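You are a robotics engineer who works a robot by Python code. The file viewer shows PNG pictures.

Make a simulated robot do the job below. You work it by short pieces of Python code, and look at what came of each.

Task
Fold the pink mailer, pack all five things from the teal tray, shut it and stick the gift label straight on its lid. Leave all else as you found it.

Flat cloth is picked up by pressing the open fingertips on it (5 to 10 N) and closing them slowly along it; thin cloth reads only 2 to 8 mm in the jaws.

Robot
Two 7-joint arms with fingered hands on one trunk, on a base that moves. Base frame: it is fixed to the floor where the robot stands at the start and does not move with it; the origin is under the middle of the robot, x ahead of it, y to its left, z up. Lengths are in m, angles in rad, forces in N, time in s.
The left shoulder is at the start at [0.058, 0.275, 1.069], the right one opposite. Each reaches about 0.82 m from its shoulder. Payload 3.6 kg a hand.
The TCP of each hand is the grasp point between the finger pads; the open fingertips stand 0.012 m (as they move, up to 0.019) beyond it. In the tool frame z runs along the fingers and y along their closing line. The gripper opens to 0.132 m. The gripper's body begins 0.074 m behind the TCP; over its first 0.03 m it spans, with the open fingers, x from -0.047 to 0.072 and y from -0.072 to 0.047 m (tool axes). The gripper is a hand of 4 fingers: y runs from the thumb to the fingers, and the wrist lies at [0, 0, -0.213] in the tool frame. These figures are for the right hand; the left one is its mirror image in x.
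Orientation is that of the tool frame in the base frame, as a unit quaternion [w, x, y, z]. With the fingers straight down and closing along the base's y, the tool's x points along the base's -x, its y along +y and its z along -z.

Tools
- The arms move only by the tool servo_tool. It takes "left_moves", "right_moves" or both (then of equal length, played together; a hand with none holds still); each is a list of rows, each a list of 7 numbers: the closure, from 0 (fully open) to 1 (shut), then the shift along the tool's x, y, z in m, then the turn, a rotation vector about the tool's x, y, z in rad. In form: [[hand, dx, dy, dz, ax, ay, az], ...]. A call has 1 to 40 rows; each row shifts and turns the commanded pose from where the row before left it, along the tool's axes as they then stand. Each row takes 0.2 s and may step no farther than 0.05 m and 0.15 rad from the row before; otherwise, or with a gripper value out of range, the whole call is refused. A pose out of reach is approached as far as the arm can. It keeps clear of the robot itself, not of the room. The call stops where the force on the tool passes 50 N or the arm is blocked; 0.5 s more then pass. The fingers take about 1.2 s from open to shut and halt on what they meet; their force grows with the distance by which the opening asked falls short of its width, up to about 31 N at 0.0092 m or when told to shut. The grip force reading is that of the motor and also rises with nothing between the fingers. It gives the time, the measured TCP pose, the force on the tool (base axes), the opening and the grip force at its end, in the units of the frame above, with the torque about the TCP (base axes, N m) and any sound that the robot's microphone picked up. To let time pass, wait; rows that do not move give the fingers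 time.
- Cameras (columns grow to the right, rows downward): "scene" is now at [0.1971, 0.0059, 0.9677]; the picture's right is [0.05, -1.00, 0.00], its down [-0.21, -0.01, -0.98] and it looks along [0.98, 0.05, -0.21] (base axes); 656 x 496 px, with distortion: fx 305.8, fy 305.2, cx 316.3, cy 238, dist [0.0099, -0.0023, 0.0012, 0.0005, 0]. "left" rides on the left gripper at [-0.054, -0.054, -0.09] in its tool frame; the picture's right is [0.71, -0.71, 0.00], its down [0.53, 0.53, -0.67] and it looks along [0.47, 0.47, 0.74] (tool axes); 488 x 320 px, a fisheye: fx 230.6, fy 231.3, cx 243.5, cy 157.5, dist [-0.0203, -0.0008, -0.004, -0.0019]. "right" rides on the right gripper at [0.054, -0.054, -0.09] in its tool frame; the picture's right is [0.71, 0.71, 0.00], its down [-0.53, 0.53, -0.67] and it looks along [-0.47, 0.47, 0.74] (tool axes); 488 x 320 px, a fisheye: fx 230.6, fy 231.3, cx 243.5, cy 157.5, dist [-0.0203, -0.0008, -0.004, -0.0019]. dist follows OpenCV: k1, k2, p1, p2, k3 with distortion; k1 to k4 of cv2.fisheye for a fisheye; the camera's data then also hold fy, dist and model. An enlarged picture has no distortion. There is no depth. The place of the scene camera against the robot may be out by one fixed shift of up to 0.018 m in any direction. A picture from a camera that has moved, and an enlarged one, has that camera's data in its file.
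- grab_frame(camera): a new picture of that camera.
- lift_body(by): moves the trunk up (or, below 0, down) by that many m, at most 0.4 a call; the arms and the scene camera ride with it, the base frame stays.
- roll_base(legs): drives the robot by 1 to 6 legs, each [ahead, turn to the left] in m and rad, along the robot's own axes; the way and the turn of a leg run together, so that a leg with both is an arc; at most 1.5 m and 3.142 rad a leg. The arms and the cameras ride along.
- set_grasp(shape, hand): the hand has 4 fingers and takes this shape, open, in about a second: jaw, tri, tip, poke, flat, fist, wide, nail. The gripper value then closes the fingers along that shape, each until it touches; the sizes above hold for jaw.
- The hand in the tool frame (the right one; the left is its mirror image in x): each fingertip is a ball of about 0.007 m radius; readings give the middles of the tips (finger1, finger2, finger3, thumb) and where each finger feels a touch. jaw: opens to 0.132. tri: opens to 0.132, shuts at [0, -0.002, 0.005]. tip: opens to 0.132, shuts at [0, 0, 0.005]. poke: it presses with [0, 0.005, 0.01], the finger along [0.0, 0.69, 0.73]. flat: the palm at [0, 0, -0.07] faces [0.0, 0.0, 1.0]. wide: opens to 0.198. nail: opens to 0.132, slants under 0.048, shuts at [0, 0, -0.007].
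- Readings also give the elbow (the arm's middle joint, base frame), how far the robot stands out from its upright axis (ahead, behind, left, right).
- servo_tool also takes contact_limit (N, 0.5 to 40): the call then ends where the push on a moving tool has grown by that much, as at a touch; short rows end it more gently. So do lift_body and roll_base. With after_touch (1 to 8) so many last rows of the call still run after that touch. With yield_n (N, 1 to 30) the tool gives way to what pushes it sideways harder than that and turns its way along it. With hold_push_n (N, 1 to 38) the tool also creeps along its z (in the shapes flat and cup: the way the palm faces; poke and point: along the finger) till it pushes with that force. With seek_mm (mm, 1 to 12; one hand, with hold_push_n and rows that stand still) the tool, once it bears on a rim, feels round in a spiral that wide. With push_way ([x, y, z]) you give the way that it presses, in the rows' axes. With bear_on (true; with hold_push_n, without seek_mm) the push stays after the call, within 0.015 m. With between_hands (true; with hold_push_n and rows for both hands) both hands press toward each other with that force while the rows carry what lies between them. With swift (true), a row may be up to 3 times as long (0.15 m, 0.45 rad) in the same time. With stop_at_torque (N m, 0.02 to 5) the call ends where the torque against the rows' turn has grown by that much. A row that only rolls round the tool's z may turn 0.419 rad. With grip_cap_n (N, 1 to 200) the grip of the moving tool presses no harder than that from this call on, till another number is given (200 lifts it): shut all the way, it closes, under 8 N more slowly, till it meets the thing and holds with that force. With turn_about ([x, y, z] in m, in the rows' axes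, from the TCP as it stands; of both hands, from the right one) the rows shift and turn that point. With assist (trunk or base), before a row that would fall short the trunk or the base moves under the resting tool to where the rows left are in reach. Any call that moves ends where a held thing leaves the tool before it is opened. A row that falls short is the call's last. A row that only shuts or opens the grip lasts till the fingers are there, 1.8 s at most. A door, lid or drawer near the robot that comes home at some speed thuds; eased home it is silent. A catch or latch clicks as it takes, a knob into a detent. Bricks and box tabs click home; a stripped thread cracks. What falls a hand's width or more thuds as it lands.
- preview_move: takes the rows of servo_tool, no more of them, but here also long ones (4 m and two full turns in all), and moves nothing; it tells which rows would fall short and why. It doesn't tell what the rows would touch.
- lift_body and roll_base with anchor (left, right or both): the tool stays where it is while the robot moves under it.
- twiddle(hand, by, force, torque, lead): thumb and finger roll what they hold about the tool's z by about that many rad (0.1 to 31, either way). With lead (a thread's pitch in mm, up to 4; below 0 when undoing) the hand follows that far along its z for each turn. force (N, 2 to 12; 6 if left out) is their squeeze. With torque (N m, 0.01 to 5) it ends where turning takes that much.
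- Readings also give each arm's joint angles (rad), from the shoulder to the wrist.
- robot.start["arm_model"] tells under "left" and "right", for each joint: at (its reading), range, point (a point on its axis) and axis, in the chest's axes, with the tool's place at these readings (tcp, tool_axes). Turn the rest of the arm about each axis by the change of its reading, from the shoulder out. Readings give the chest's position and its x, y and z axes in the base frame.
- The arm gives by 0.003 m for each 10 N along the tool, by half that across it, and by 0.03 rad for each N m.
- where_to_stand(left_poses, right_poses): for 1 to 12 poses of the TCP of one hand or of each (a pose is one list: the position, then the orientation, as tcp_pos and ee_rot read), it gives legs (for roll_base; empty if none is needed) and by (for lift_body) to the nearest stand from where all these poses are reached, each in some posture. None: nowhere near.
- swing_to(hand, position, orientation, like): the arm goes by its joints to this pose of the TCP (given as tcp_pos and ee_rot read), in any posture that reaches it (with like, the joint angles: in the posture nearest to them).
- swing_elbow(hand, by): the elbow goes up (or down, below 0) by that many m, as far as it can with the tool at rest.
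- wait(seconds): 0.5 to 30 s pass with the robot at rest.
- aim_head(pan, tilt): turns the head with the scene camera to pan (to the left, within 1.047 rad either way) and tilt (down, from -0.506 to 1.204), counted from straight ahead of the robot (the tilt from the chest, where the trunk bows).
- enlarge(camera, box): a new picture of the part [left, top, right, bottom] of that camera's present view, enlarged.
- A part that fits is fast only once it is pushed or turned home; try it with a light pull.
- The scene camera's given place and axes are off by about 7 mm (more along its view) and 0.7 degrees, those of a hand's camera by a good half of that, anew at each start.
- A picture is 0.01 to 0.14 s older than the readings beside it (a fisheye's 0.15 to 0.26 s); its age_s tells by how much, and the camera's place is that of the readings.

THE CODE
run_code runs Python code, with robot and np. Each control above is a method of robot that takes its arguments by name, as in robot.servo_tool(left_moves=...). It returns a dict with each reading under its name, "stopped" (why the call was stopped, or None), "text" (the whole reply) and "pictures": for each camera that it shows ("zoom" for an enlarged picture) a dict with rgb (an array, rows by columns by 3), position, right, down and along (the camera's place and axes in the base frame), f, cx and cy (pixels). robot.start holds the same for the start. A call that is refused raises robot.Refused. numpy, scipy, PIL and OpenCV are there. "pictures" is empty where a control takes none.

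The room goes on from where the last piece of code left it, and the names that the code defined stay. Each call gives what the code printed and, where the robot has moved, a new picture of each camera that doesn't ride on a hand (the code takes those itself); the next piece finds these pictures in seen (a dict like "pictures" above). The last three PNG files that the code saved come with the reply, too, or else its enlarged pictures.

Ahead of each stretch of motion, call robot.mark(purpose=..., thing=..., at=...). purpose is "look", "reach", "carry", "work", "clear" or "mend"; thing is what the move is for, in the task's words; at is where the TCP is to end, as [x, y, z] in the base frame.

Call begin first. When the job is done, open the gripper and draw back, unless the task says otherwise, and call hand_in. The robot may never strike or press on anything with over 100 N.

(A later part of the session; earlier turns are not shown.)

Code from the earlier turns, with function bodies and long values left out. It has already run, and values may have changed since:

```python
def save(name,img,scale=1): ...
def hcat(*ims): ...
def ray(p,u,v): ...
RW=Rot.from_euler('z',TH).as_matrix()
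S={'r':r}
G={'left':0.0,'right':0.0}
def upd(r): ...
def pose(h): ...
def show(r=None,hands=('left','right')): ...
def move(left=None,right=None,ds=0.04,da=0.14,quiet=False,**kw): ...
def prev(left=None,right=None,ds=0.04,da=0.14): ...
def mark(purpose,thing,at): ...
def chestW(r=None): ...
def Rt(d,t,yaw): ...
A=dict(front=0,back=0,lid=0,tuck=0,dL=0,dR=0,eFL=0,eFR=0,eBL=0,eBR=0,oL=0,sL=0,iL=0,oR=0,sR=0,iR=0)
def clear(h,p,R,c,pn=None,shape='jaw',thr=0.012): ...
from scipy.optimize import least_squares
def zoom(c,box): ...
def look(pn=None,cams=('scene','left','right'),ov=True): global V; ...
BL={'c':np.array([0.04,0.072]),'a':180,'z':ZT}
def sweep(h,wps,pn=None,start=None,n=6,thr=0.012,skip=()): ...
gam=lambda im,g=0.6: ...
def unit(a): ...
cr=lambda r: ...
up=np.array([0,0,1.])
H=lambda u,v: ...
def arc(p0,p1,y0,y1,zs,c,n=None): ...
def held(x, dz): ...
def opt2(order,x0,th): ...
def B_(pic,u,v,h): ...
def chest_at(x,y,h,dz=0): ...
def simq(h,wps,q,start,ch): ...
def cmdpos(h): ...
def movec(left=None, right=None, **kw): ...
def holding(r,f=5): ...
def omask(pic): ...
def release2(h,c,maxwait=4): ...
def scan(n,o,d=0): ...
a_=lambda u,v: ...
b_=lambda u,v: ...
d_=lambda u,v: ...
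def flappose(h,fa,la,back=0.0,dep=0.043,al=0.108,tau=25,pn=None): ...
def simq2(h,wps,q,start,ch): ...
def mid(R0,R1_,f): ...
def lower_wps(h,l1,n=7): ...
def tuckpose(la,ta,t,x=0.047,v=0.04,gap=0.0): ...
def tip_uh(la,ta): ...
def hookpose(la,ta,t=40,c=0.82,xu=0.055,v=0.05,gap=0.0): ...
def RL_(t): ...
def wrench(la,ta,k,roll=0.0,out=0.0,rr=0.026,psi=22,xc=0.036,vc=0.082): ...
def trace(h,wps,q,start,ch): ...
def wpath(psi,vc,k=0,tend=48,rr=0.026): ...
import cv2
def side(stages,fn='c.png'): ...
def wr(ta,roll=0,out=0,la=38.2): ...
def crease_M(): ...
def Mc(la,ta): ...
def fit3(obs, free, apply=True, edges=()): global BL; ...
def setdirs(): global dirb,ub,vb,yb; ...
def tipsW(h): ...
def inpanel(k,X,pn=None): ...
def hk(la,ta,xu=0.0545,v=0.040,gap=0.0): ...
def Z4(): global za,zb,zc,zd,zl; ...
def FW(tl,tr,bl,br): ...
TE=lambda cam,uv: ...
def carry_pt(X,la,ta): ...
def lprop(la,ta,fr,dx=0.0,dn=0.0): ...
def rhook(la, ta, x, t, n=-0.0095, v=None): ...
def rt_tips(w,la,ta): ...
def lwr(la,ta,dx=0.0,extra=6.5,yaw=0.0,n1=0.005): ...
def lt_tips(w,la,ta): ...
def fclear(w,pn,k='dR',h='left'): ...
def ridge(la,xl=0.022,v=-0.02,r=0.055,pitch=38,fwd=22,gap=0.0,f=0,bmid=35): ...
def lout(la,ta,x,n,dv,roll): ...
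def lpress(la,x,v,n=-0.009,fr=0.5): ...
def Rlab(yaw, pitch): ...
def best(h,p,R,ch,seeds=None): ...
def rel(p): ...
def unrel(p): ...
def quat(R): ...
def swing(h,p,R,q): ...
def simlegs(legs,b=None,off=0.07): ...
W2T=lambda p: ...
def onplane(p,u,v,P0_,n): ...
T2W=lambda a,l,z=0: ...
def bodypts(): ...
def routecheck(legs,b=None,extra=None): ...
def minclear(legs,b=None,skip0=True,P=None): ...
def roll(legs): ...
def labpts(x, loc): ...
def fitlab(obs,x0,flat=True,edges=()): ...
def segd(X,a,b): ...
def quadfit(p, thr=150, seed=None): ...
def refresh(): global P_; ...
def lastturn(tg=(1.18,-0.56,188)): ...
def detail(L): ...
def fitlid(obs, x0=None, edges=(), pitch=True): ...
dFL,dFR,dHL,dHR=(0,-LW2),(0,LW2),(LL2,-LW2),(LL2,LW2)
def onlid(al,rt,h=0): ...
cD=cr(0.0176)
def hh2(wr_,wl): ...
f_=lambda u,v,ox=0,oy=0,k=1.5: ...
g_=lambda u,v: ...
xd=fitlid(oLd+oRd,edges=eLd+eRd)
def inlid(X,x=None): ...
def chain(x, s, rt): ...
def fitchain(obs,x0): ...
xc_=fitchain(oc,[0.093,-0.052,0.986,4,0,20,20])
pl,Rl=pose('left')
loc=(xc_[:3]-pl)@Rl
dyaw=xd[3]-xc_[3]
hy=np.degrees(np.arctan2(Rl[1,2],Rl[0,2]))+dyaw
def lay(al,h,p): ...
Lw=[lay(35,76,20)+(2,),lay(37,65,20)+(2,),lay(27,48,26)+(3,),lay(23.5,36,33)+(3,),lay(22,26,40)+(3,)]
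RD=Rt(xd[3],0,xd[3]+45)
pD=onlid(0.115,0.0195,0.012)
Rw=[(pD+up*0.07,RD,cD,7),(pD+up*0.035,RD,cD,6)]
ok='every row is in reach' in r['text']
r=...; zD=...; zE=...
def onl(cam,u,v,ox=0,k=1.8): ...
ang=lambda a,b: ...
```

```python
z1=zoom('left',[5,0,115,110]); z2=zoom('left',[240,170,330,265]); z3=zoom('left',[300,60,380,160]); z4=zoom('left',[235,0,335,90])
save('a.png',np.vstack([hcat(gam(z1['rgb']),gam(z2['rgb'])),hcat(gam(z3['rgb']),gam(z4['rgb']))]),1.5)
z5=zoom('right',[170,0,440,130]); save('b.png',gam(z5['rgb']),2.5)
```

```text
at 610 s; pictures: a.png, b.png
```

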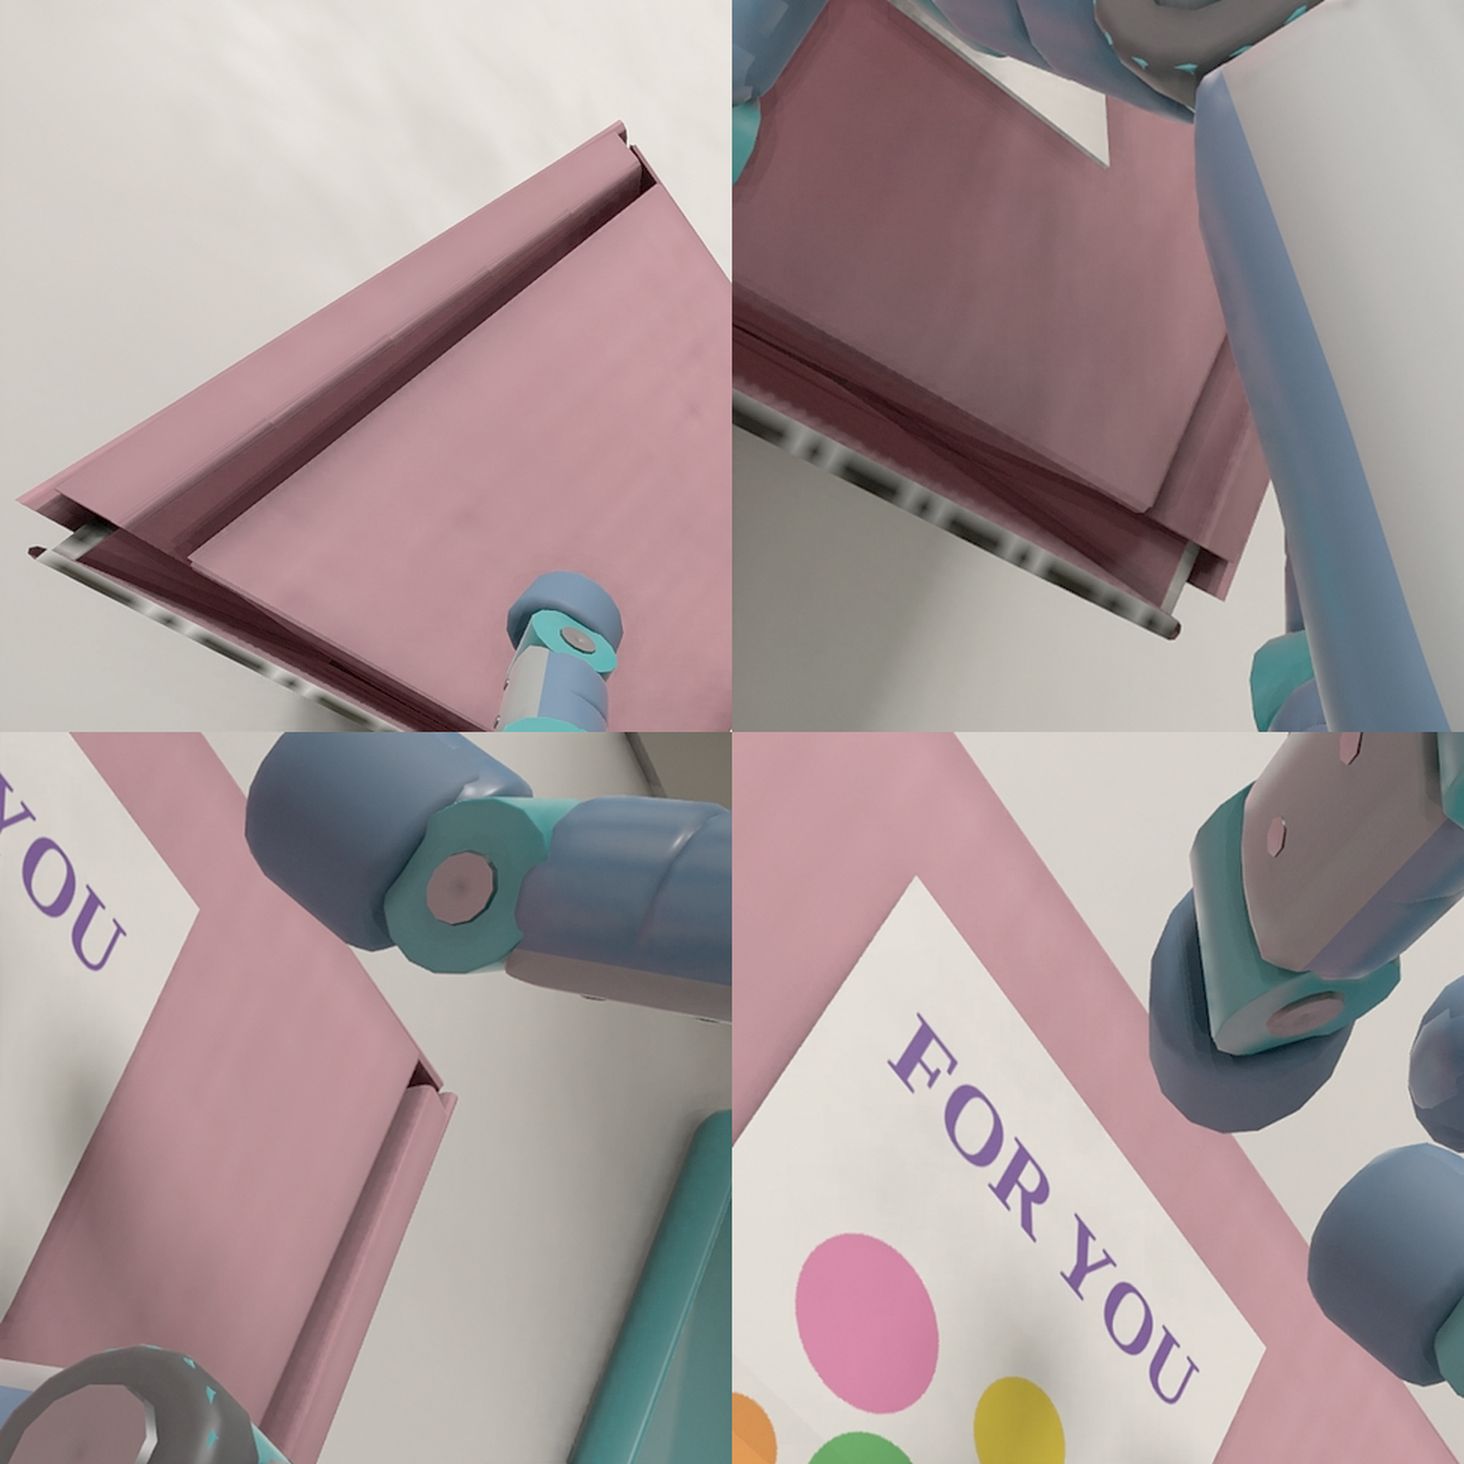

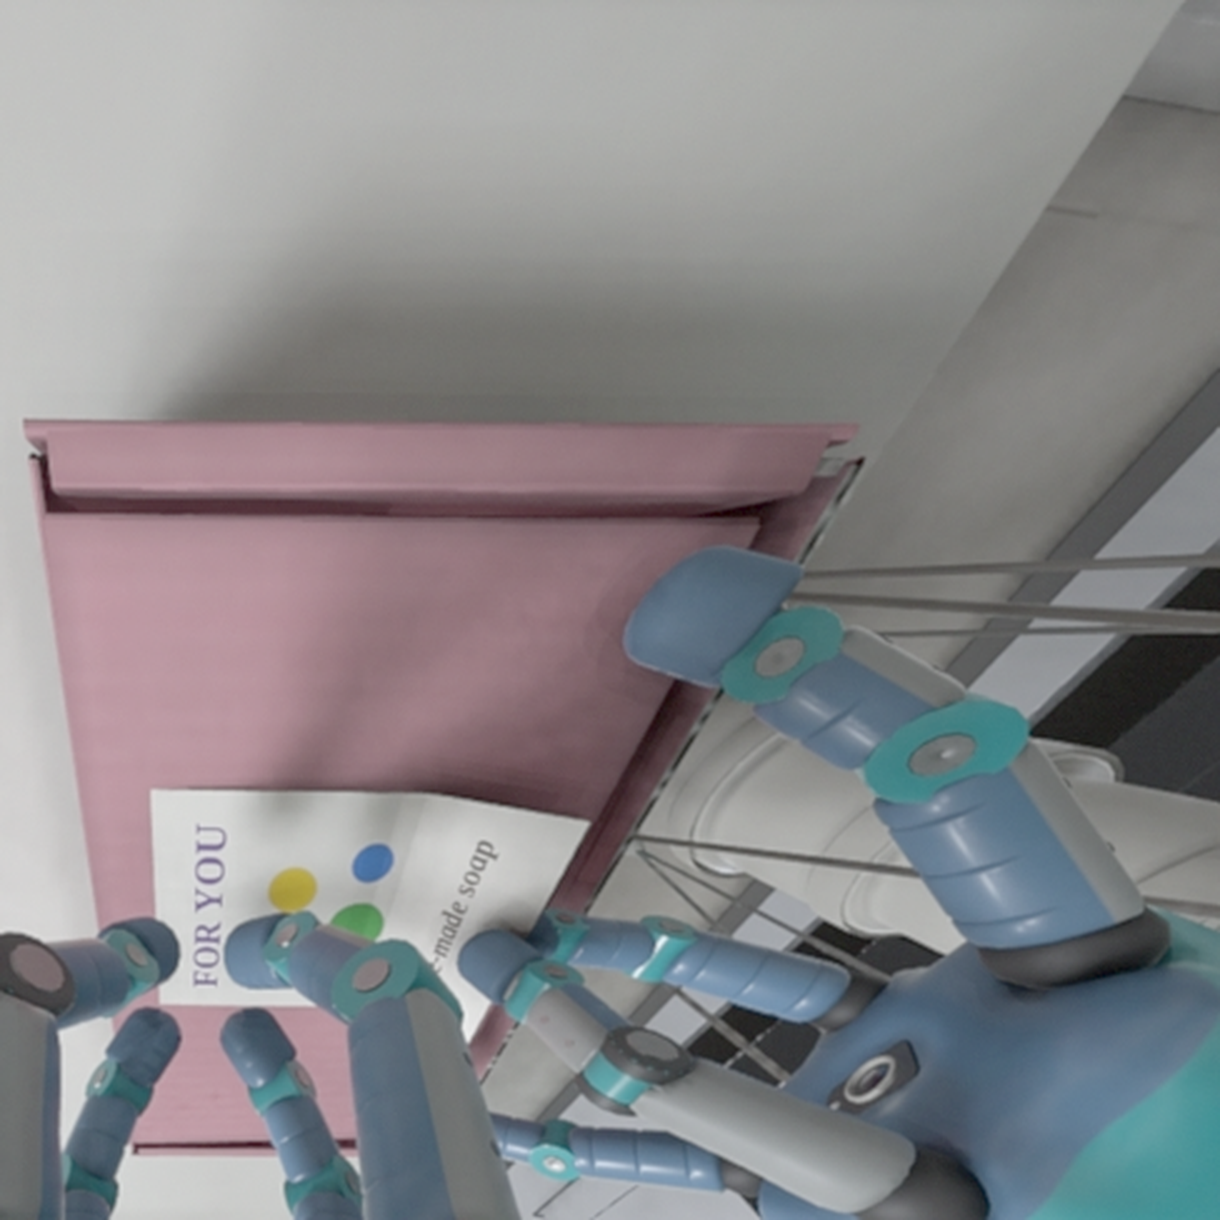

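```python
def fitfree(obs,edges=()):
    def f(x):
        o=[]
        for cam,loc,uv in obs:
            c,w=ray(cam,*uv); d=labpts(x,loc)[0]-c; o+=list((d-w*(d@w))*1000)
        for cam,l1,l2,uv in edges:
            X1,X2=labpts(x,[l1,l2]); c,w=ray(cam,*uv); n=np.cross(w,X2-X1); o.append((X1-c)@n/np.linalg.norm(n)*1000)
        return np.array(o)
    so=least_squares(f,xd.copy(),x_scale=[.001]*3+[1]*3); print(so.x.round(4),'rms %.2f'%np.sqrt(np.mean(so.fun**2))); return so.x
def onx(x,cam,uv):
    O=labpts(x,(0,0))[0]; n=np.cross(labpts(x,(0,1))[0]-O,labpts(x,(1,0))[0]-O); return inlid(onplane(cam,*uv,O,n),x)[:2]
xa=fitfree([(z1,dHL,f_(657,184)),(z1,dFL,f_(190,558)),(z2,dFR,f_(1152,508,732)),(z3,dHR,f_(419,1059,0,732))])
P=dict(FL=onx(xa,z4,f_(917,876,732,732)),FR=onx(xa,z4,f_(1266,1347,732,732)),Le=onx(xa,z4,f_(740,1135,732,732)),Re=onx(xa,z3,f_(95,1135,0,732)),h1=onx(xa,z4,f_(953,735,732,732)),h2=onx(xa,z4,f_(1450,1445,732,732)))
print({k:v.tolist() for k,v in P.items()},ang(P['FL'],P['FR']),ang(P['h1'],P['h2']),ang(P['Le'],P['FL']),ang(P['Re'],P['FR']))
xb=fitfree([(z5,dHR,g_(46,513)),(z5,dFR,g_(759,519)),(zE,dHL,((1057-878)/1.8,657/1.8))],[(zE,dHL,dFL,((1340-878)/1.8,648/1.8)),(z5,dFL,dFR,g_(560,880))])
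P=dict(FL=onx(xb,zE,((1084-878)/1.8,469/1.8)),FR=onx(xb,zE,((1072-878)/1.8,183/1.8)),Le=onx(xb,zE,((1280-878)/1.8,473/1.8)),Re=onx(xb,zE,((1300-878)/1.8,186/1.8)),h1=onx(xb,zE,((995-878)/1.8,365/1.8)),h2=onx(xb,zE,((948-878)/1.8,0)))
print({k:v.tolist() for k,v in P.items()},ang(P['FL'],P['FR']),ang(P['h1'],P['h2']),ang(P['Le'],P['FL']),ang(P['Re'],P['FR']))
```

```text
[ 0.0704 -0.0333  0.8949  4.9851 -1.4038 -0.233 ] rms 0.25
{'FL': [132.4, -17.0], 'FR': [131.5, 59.2], 'Le': [89.9, -17.4], 'Re': [94.7, 60.3], 'h1': [150.1, -22.5], 'h2': [150.7, 102.5]} 90.68 89.72 0.54 -1.71
[ 0.0691 -0.0311  0.8939  5.5698 -2.5431  0.3171] rms 0.46
{'FL': [133.2, -17.8], 'FR': [131.7, 58.0], 'Le': [76.4, -21.6], 'Re': [84.1, 56.6], 'h1': [153.5, 16.3], 'h2': [151.3, 88.0]} 91.13 91.76 3.83 1.68
at 610 s; pictures: none, as the robot has not moved
```

```python
pr,Rr=pose('right'); pD=onlid(0.112,0.0205,0.012)
mark('work','gift label',pD)
r=move(right=[(pD+up*0.006,RD,cD,3)],quiet=True)
r=upd(robot.servo_tool(right_moves=[[cD,0,0,0.002,0,0,0]]*2+[[cD,0,0,0,0,0,0]]*4,hold_push_n=7,bear_on=True)); show(r); print(inlid(tipsW('right')))
if r.get('right_touch') and not r['stopped']:
    pl,Rl=pose('left'); fw=unit(xd[3])
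    mark('clear','gift label',pl-fw*0.03+up*0.01)
    r=upd(robot.servo_tool(left_moves=[[0.91,*map(float,Rl.T@(up*0.001)),0,0,0]]*3)); G['left']=0.91; show(r,('left',)); print(np.round(r['left_fingertips'],4))
    look(None,ov=False)
```

```text
t 612.4 stopped: None
left p [ 0.0961 -0.0466  0.916 ] z [ 0.77  0.06 -0.64] y [-0.64 -0.05 -0.77] F [ 2.9  0.4 -2.1] gap 0.0 gf 9.3 elb [-0.09  0.22  1.14] q [ 1.54  0.15 -1.54  1.54  0.6  -1.48 -1.3 ]
right p [ 0.1808 -0.0418  0.9072] z [-0. -0. -1.] y [-0.77  0.64 -0.  ] F [-0.8 -1.2  6.8] gap 0.022 gf 0.0 elb [-0.04 -0.23  1.14] q [ 1.48  0.26 -1.17  0.71 -1.74  1.55  1.51]
  > left_touch: [-, [-0.0003, 0.0006, 0.0044], -, [0.0007, 0.0017, 0.0049]]
  > right_touch: [-, -, [-0.0152, -0.0028, 0.0118], [-0.0032, -0.0177, 0.0121]]
  > right joints allow a turn about the tool's z of: [1.396, -4.538]
  > stops so far: 1
[[ 97.8  33.    4.1]
 [ 98.1   9.4   4.8]
 [121.5   9.8   3.9]
 [121.1  32.1   3.5]]
t 613.5 stopped: None
left p [ 0.096  -0.0473  0.9223] z [ 0.77  0.06 -0.64] y [-0.64 -0.05 -0.77] F [ 3.1  1.8 -1.2] gap 0.0133 gf 0.1 elb [-0.09  0.22  1.14] q [ 1.55  0.15 -1.54  1.54  0.61 -1.48 -1.3 ]
  > left_touch: [-, [0.0011, 0.0099, 0.0055], -, -]
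  > right_touch: [-, -, [-0.0153, -0.0032, 0.0131], [-0.0036, -0.0192, 0.0129]]
  > left joints allow a turn about the tool's z of: [1.745, -2.967]
  > stops so far: 1
[[-0.0881  0.     -0.0027]
 [-0.0006  0.0161  0.0057]
 [ 0.0878  0.0004 -0.0029]
 [-0.0004 -0.0118  0.0042]]
at 613 s; pictures: scene, a.png, b.png
```

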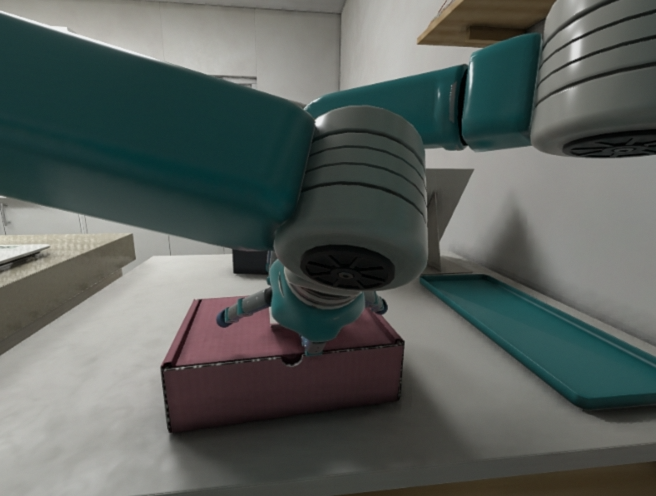

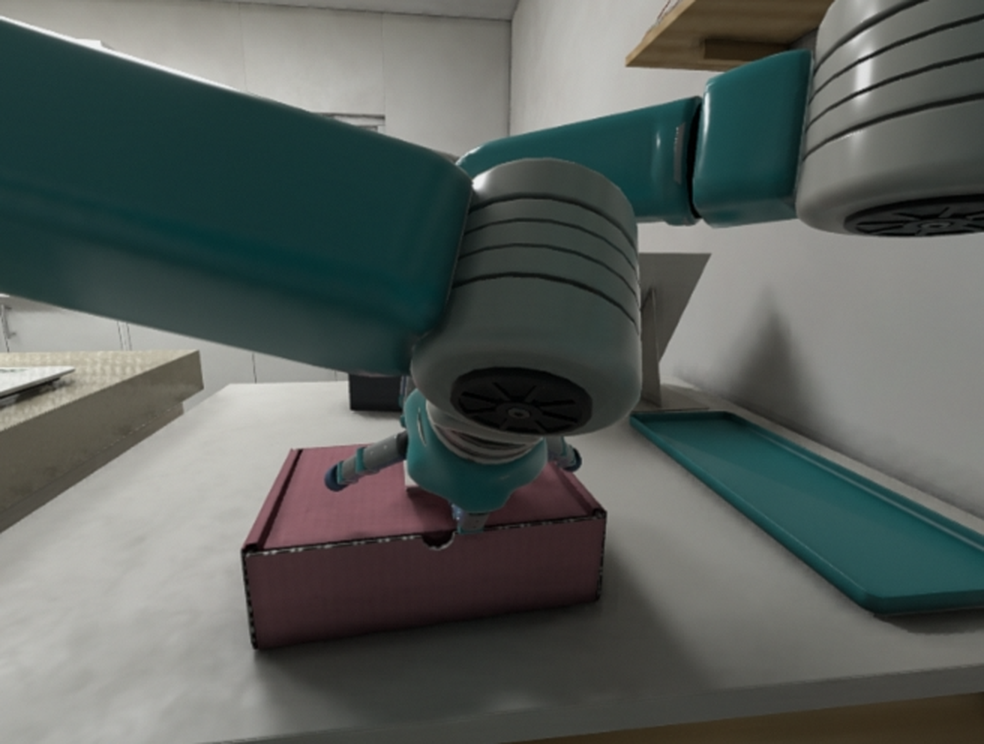

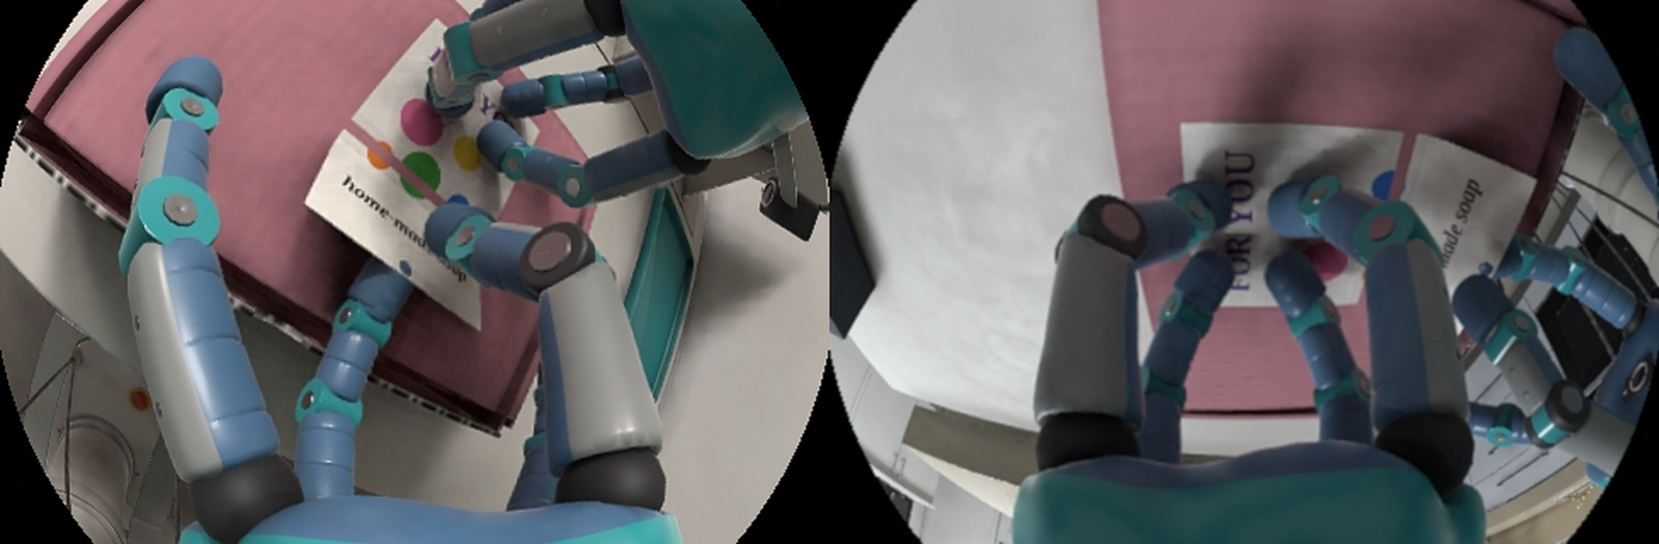

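```python
zD=zoom('left',[160,40,330,210]); zE=zoom('right',[290,50,460,220]); save('c.png',hcat(zD['rgb'],zE['rgb']),1.8)
print(inlid(tipsW('left')),S['r']['text'][-400:])
```

```text
[[ 24.4 -69.6  27.6]
 [ 19.3  17.9  10. ]
 [ 22.4 106.3  27.5]
 [ 36.5  18.3  32. ]] 09, 0.5897, 1.1357]
left joints allow a turn about the tool's z of: [1.745, -2.967]
trunk travel left (down, up): [-0.429, 0.247]
robot x, y, heading: [1.5786, 0.5466, -2.637]
stands out: [0.643, 0.258, 0.35, 0.344]
chest position: [1.575, 0.5432, 1.1531]
chest axes: [[-0.8756, -0.4822, -0.0277], [0.4824, -0.876, -0.0001], [-0.0242, -0.0134, 0.9996]]
head pan, tilt: [-0.201, 0.202]
stops so far: 1
at 613 s; pictures: c.png
```

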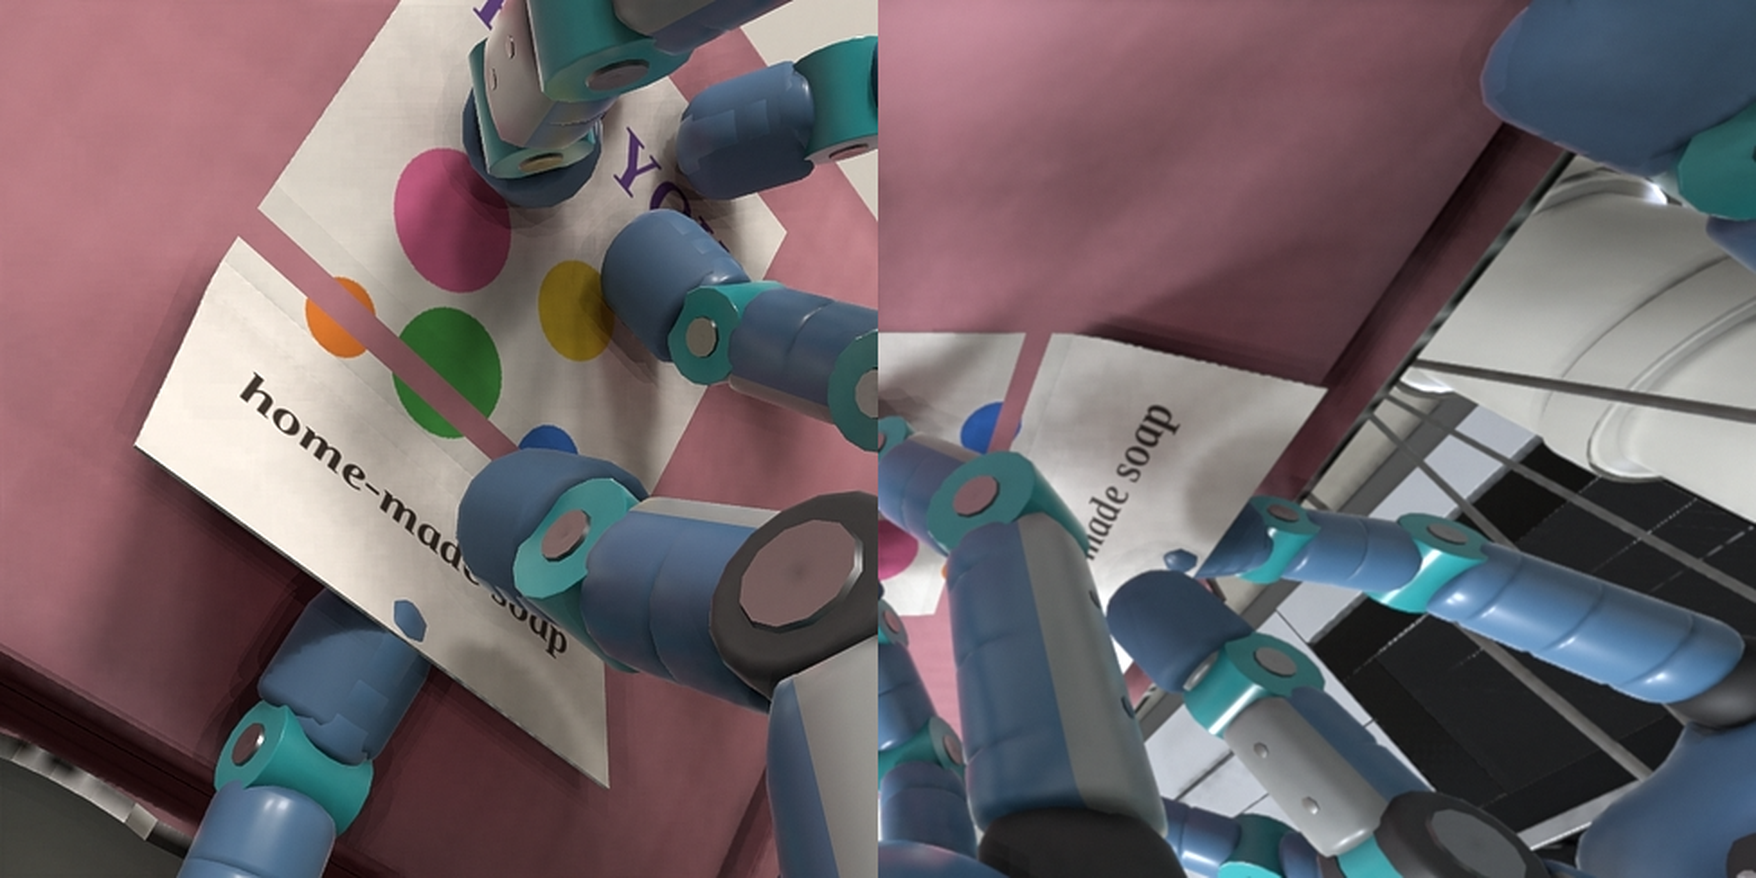

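```python
pl,Rl=pose('left'); fw=unit(xd[3])
Lw=[(pl-fw*0.010,Rl,0.91,4),(pl-fw*0.022+up*0.004,Rl,0.91,3)]
r=move(left=Lw,contact_limit=6); print(inlid(tipsW('left'))[1],np.array(r['right_ft_force'])@RW)
zD=zoom('left',[160,20,340,200]); zE=zoom('right',[260,40,460,240]); save('c.png',hcat(zD['rgb'],zE['rgb']),1.8)
```

```text
t 615.2 stopped: None
left p [ 0.0737 -0.0489  0.9264] z [ 0.77  0.06 -0.64] y [-0.63 -0.05 -0.77] F [ 0.2 -0.1 -0.2] gap 0.013 gf 0.1 elb [-0.09  0.22  1.14] q [ 1.55  0.15 -1.53  1.62  0.61 -1.55 -1.26]
  > right_touch: [-, -, [-0.0171, -0.0025, 0.0129], [-0.0024, -0.0187, 0.0132]]
  > left joints allow a turn about the tool's z of: [1.745, -2.967]
  > stops so far: 1
[-0.5 17.5 18.8] [-0.8258 -0.4099  8.3   ]
at 615 s; pictures: scene, c.png
```

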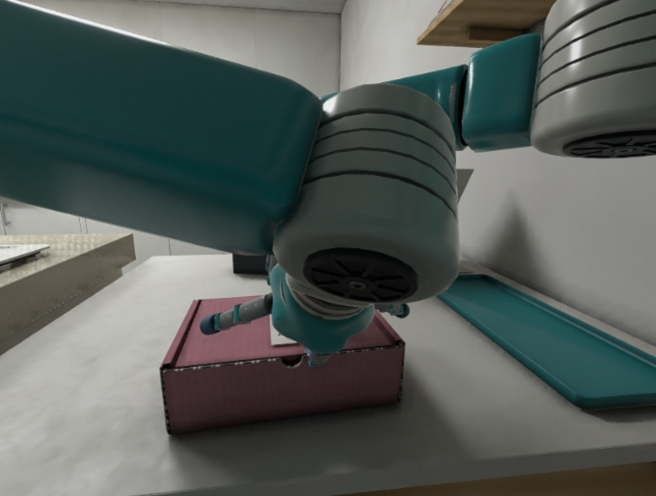

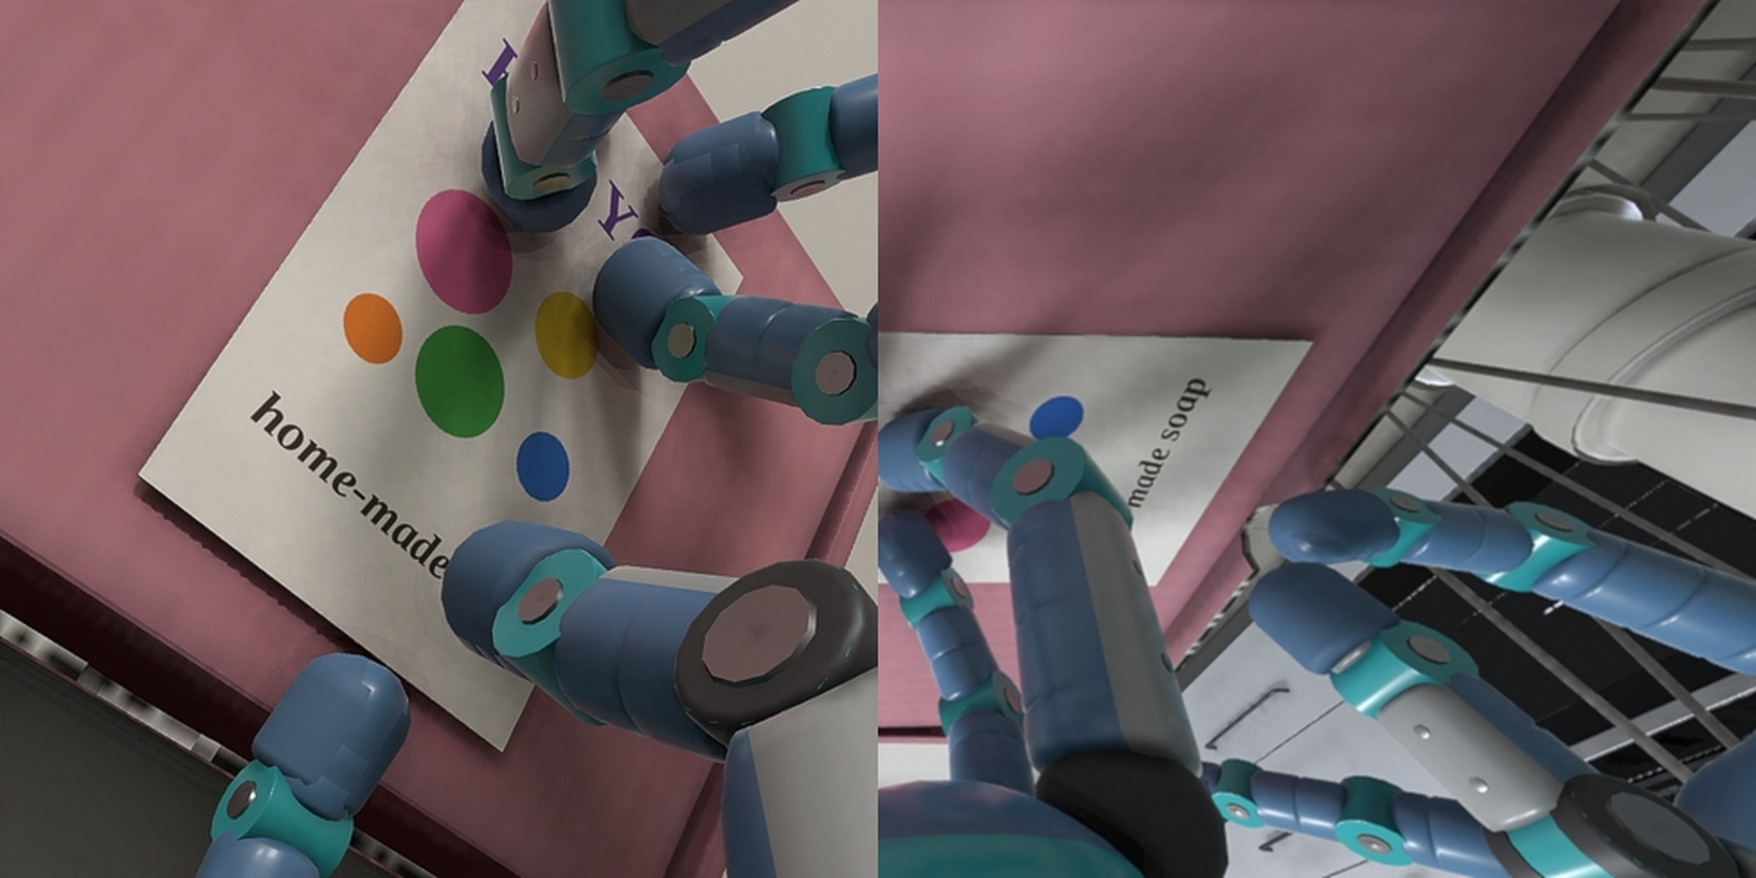

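```python
pl,Rl=pose('left')
pE=np.array([0.075,0.165,1.02]); RE=Rlab(-12,32)
Lw=[(pl+np.array([-0.004,0.012,0.035]),Rl,0.85,2),(pl+np.array([-0.004,0.09,0.075]),mid(Rl,RE,0.4),0.6,3),(pE,RE,0.3,4)]
sweep('left',Lw,thr=0.02); print([hh2((*pose('right'),cD),w) for w in Lw]); print(simq2('left',Lw,np.array(S['r']['left_joint angles']),(pl,Rl),chestW())[1])
r=prev(left=Lw)
def labcorners(z):
    pass
if 'every row is in reach' in r['text']:
    mark('clear','gift label',pE); r=move(left=Lw)
    s0=zoom('scene',[230,280,380,375])
    pr,Rr=pose('right'); d=Rr.T@(-fw)
    mark('work','gift label',pr-fw*0.088)
    r=upd(robot.servo_tool(right_moves=[[cD,*map(float,d*0.008),0,0,0]]*3,hold_push_n=7,bear_on=True)); show(r,('right',)); print(inlid(tipsW('right')))
    s1=zoom('scene',[230,280,380,375]); save('c.png',hcat(gam(s0['rgb']),gam(s1['rgb'])),1.3)
```

```text
leg 0 [ 0.07  -0.037  0.961] [(15, 'front+/f2'), (17, 'lid-/f2tip'), (18, 'tuck-/f2tip')]
  leg 1 [0.07  0.041 1.001] []
  leg 2 [0.075 0.165 1.02 ] []
['Rbody/Lth 55', 'Rbody/Lf3tip 68', 'Rbody/Lf3tip 120']
y 0.23..0.47 z 1.15..1.21 err 0.000 margin 0.24(j4) |j6|min 1.12 end [ 1.51  1.07 -1.53  2.28  0.46 -1.12 -1.52]
9 rows: every row is in reach
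left fingertips at the last pose, as now bent (base frame): [[1.226, 0.089, 1.023], [1.204, 0.182, 1.006], [1.191, 0.277, 1.024], [1.19, 0.179, 1.027]]
t 618.1 stopped: None
left p [0.076  0.1635 1.0196] z [ 0.83 -0.18 -0.53] y [-0.52  0.11 -0.85] F [-0.1  0.9  0.1] gap 0.0892 gf 0.0 elb [-0.17  0.47  1.21] q [ 1.51  1.06 -1.51  2.28  0.47 -1.13 -1.53]
  > right_touch: [-, -, [-0.0161, -0.0035, 0.0126], [-0.0037, -0.0174, 0.0134]]
  > left joints allow a turn about the tool's z of: [2.443, -5.236]
  > stops so far: 1
t 619.2 stopped: None
right p [ 0.1589 -0.0433  0.9078] z [ 0.  0. -1.] y [-0.77  0.64 -0.  ] F [ 1.8 -0.2  7.1] gap 0.0216 gf 0.0 elb [-0.04 -0.26  1.13] q [ 1.44  0.35 -1.17  0.95 -1.74  1.56  1.65]
  > right_touch: [-, -, [-0.0172, -0.0016, 0.013], [-0.0035, -0.0203, 0.0125]]
  > right joints allow a turn about the tool's z of: [1.396, -4.538]
  > stops so far: 1
[[ 75.9  32.5   5.1]
 [ 76.2   8.8   5.9]
 [100.9   7.6   4. ]
 [100.6  33.    3.4]]
at 619 s; pictures: scene, c.png
```

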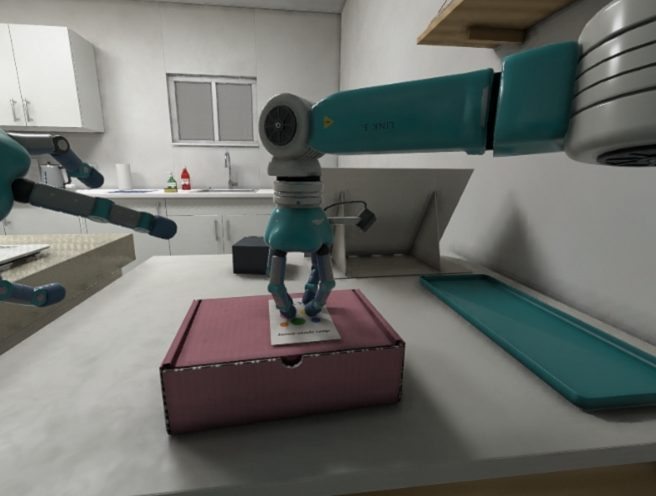

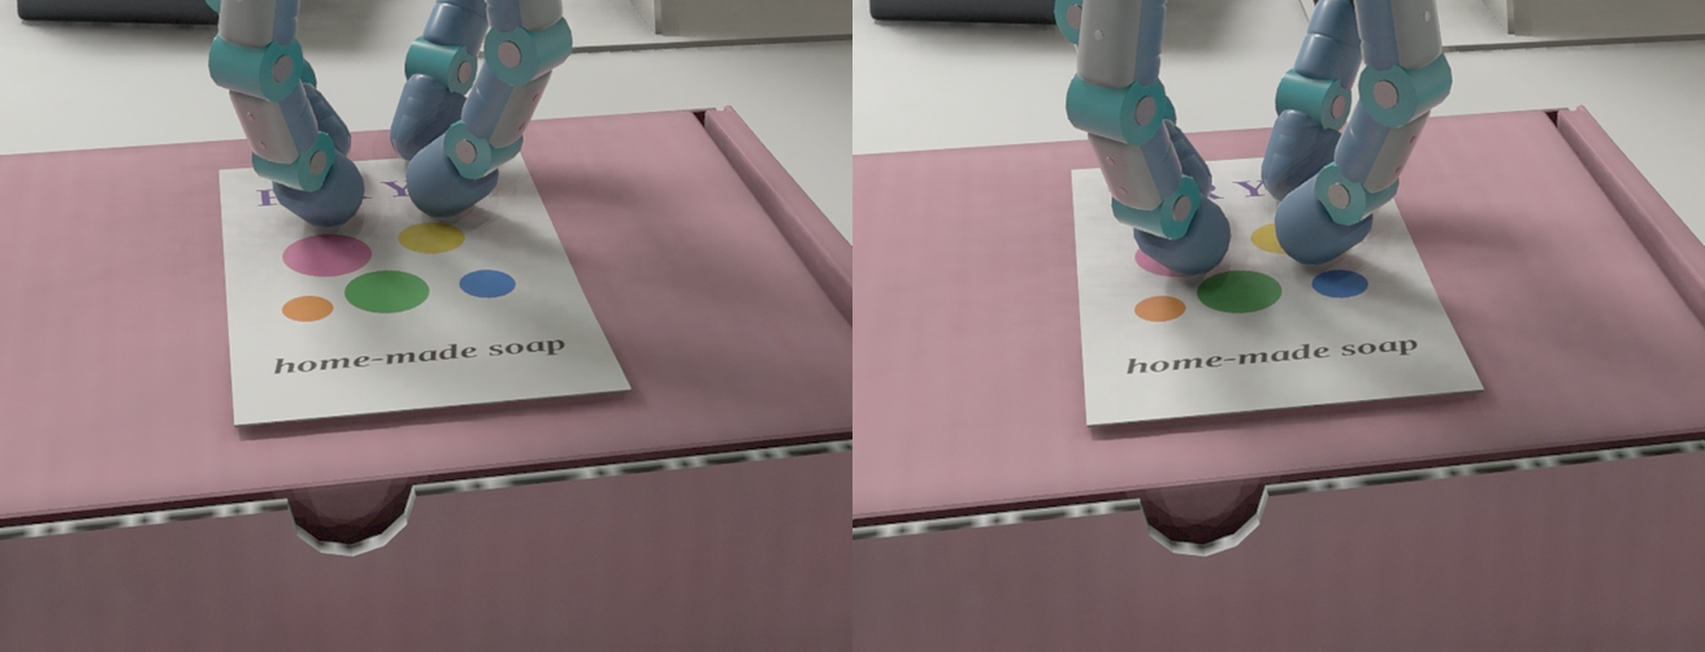

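```python
r=upd(robot.servo_tool(right_moves=[[cD,*map(float,d*0.0085),0,0,0]]*8+[[cD,0,0,0,0,0,0]]*3,hold_push_n=9)); show(r,('right',)); print(inlid(tipsW('right')))
s1=zoom('scene',[230,280,380,375]); zl=zoom('left',[200,130,400,320]); save('c.png',hcat(gam(s1['rgb']),cv2.resize(gam(zl['rgb']),(502,502))),1.4)
```

```text
t 621.6 stopped: None
right p [ 0.0899 -0.0482  0.9067] z [ 0. -0. -1.] y [-0.77  0.64 -0.  ] F [2.2 0.3 9.3] gap 0.0205 gf 0.0 elb [-0.04 -0.31  1.12] q [ 1.36  0.49 -1.17  1.39 -1.75  1.59  1.92]
  > right_touch: [-, -, [-0.0165, -0.0036, 0.0131], [-0.0028, -0.0183, 0.0134]]
  > right joints allow a turn about the tool's z of: [1.047, -4.887]
  > stops so far: 1
[[ 6.7 31.1  5.7]
 [ 7.   7.4  6.5]
 [31.9  6.4  4.7]
 [31.1 30.9  4.8]]
at 622 s; pictures: scene, c.png
```

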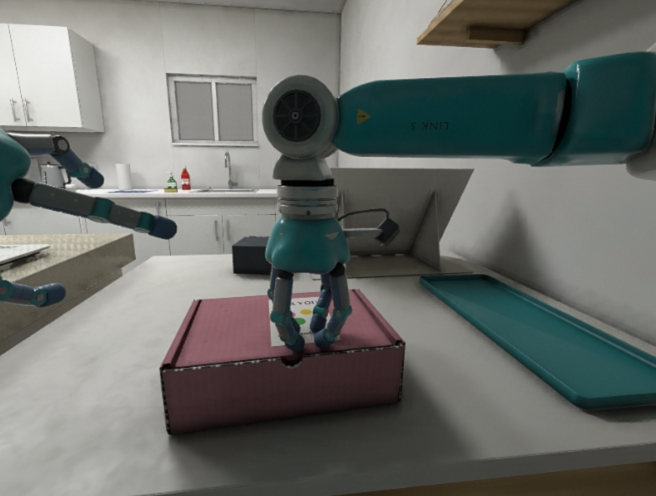

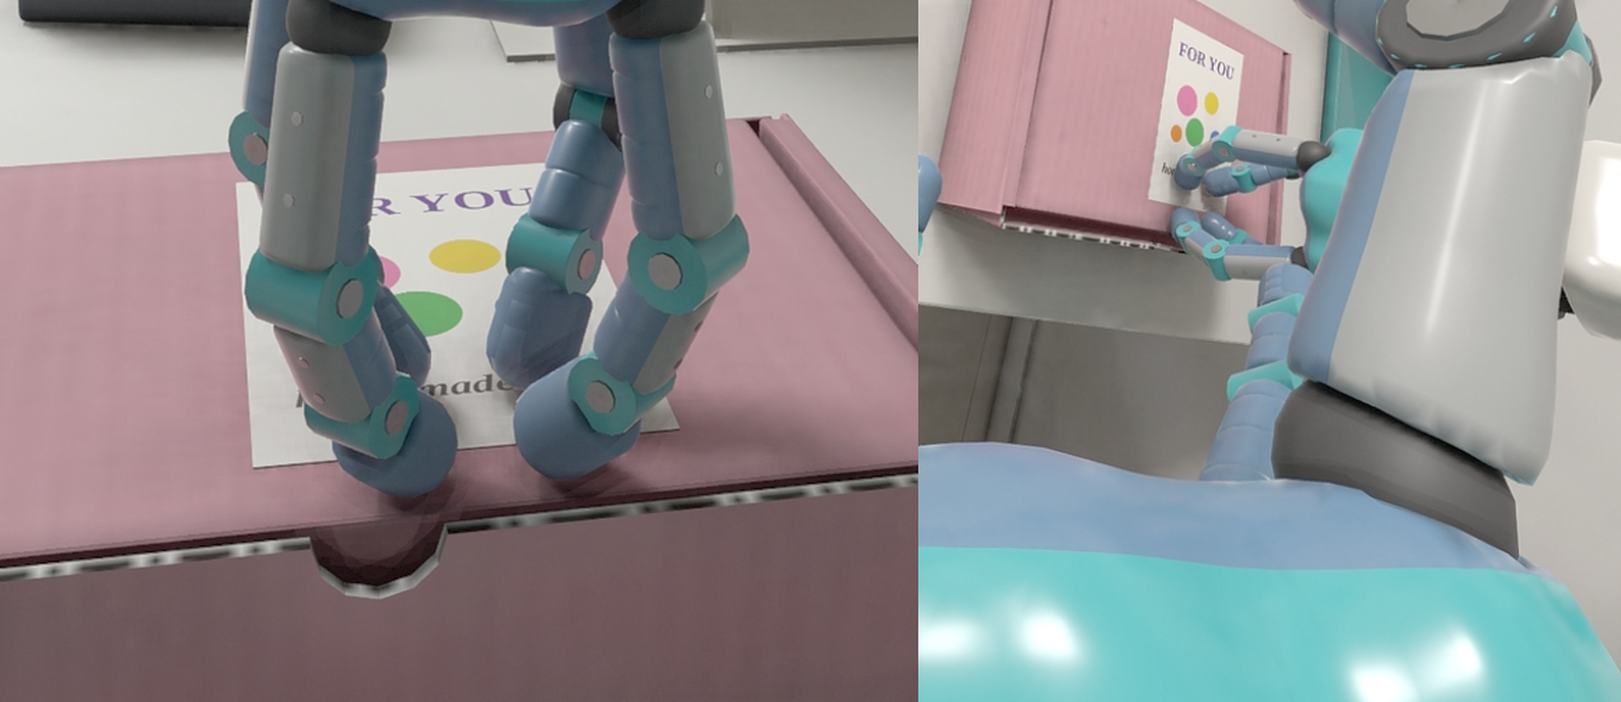

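```python
print(pose('right')); print(pose('left')); print(cD); print(RD)
```

```text
(array([ 0.0899, -0.0482,  0.9067]), array([[-0.6372, -0.7707,  0.0044],
       [-0.7707,  0.6372, -0.001 ],
       [-0.002 , -0.004 , -1.    ]]))
(array([0.0758, 0.1634, 1.0198]), array([[-0.208 , -0.5211,  0.8278],
       [-0.9781,  0.11  , -0.1765],
       [ 0.0009, -0.8464, -0.5326]]))
0.8393939393939392
[[-0.6394 -0.7688  0.    ]
 [-0.7688  0.6394  0.    ]
 [ 0.      0.     -1.    ]]
at 622 s; pictures: none, as the robot has not moved
```

```python
p,R=pose('right')
tgt=np.array([0.07,-0.17,1.04])
pl,Rl=pose('left')
mark('clear','gift label',tgt)
r=move(right=[(p+np.array([0,0,0.012]),RD,cD,1),(p+np.array([0,0,0.04]),RD,cD,1),(p+np.array([-0.005,-0.03,0.08]),RD,0.55,2),(tgt,RD,0.0,3)],
       left=[(pl,Rl,0.3,1),(pl,Rl,0.3,1),(pl+np.array([-0.005,0.008,0.008]),Rl,0.2,2),(pl+np.array([-0.015,0.025,0.025]),Rl,0.0,3)])
print(r['text'][:1200])
z=zoom('scene',[190,230,430,410])
```

```text
t 624.1 stopped: None
left p [0.0587 0.1868 1.0462] z [ 0.83 -0.18 -0.53] y [-0.52  0.11 -0.85] F [ 0.9  0.1 -0.2] gap 0.132 gf 0.1 elb [-0.2   0.5   1.23] q [ 1.55  1.19 -1.49  2.37  0.55 -1.1  -1.57]
right p [ 0.0691 -0.1738  1.0347] z [-0.01  0.   -1.  ] y [-0.77  0.64  0.01] F [ 0.4 -0.1 -1. ] gap 0.1313 gf 0.0 elb [-0.06 -0.43  1.19] q [ 1.45  0.93 -1.05  1.72 -1.48  1.75  1.9 ]
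  > left joints allow a turn about the tool's z of: [2.443, -6.109]
  > right joints allow a turn about the tool's z of: [1.047, -4.887]
  > stops so far: 1
time: 624.1
left_tcp_pos: [1.2257, 0.1674, 1.0462]
left_ee_rot: [-0.308, 0.557, 0.676, -0.373]
left_ft_force: [-0.8, -0.4, -0.2]
left_torque: [0.01, 0.02, 0.01]
left_finger_gap: 0.132
left_finger_force: 0.1
left_shape: tip
left_fingertips: [[-0.0947, 0.0002, -0.0078], [-0.0002, 0.0735, 0.0052], [0.0959, -0.0004, -0.0084], [-0.0003, -0.0733, 0.0048]]
left_joint angles: [1.548, 1.194, -1.491, 2.365, 0.545, -1.103, -1.567]
left_elbow: [1.5847, -0.0152, 1.2266]
right_tcp_pos: [1.0753, 0.4953, 1.0347]
right_ee_rot: [0.002, 0.804, 0.595, 0.003]
right_ft_force: [-0.4, -0.1, -1.0]
right_torque: [-0.01, 0.0, 0.0]
right_finger_gap: 0.1313
right_finger_force: 0.0
right_shape: jaw
right_fingertips: [[0.0737, -0.0002, 0.0054], [-0.0004, 0.0732, 0.0047], [-0.0728, -0.0001, 0.0047], [0.0, -0.0724, 0.0055]]
right_joint angles: [1.454, 0.927, -1.049, 1.716, -1.475, 1.754, 1.901]
right_elbow: [1.095, 0.7809, 1.1947]
left joints allow a turn about the tool's z of: [2.443, -6.109]
right joints allow a turn about the tool's z of: [1.047, -4.887]
trunk travel left (down, up): [-0.429, 0.247]
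robot x, y, heading: [1.5786, 0.5467, -2.637]
stands out: [0.546, 0.261, 0.563, 0.506]
chest position: [1.5748, 0
at 624 s; pictures: scene, 1115_zoom.png
```

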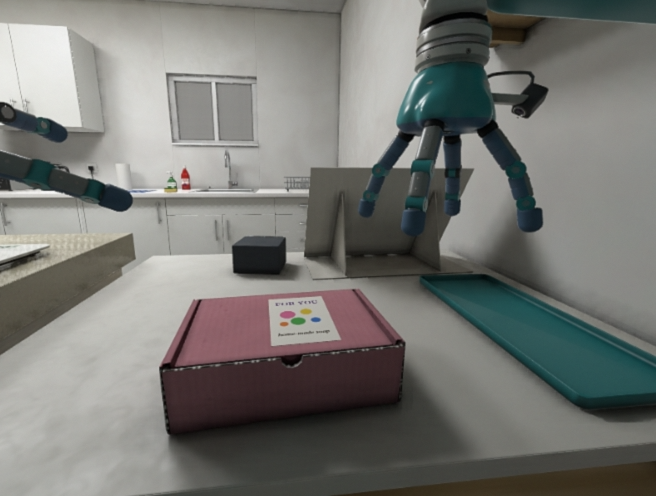

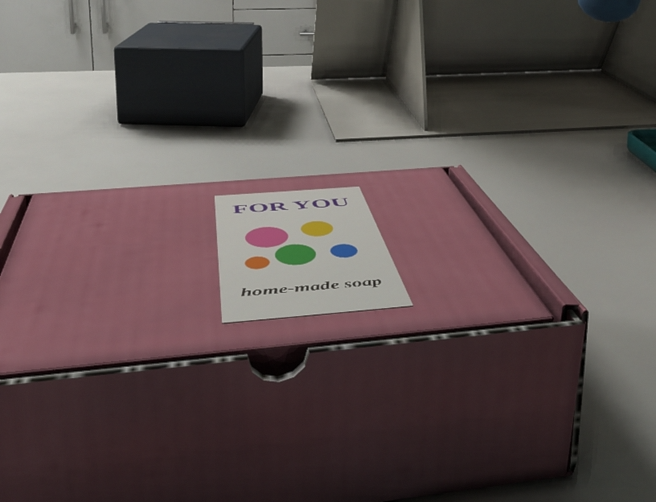

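```python
robot.wait(seconds=4)
z1=zoom('scene',[250,280,360,363])
z2=zoom('scene',[150,260,420,464])
print(xd)
print(z1.keys())
```

```text
[ 0.0695 -0.0311  0.8958  5.25   -1.3724  0.    ]
dict_keys(['position', 'right', 'down', 'along', 'f', 'cx', 'cy', 'age_s', 'rgb'])
at 628 s; pictures: scene, 1118_zoom.png, 1119_zoom.png
```

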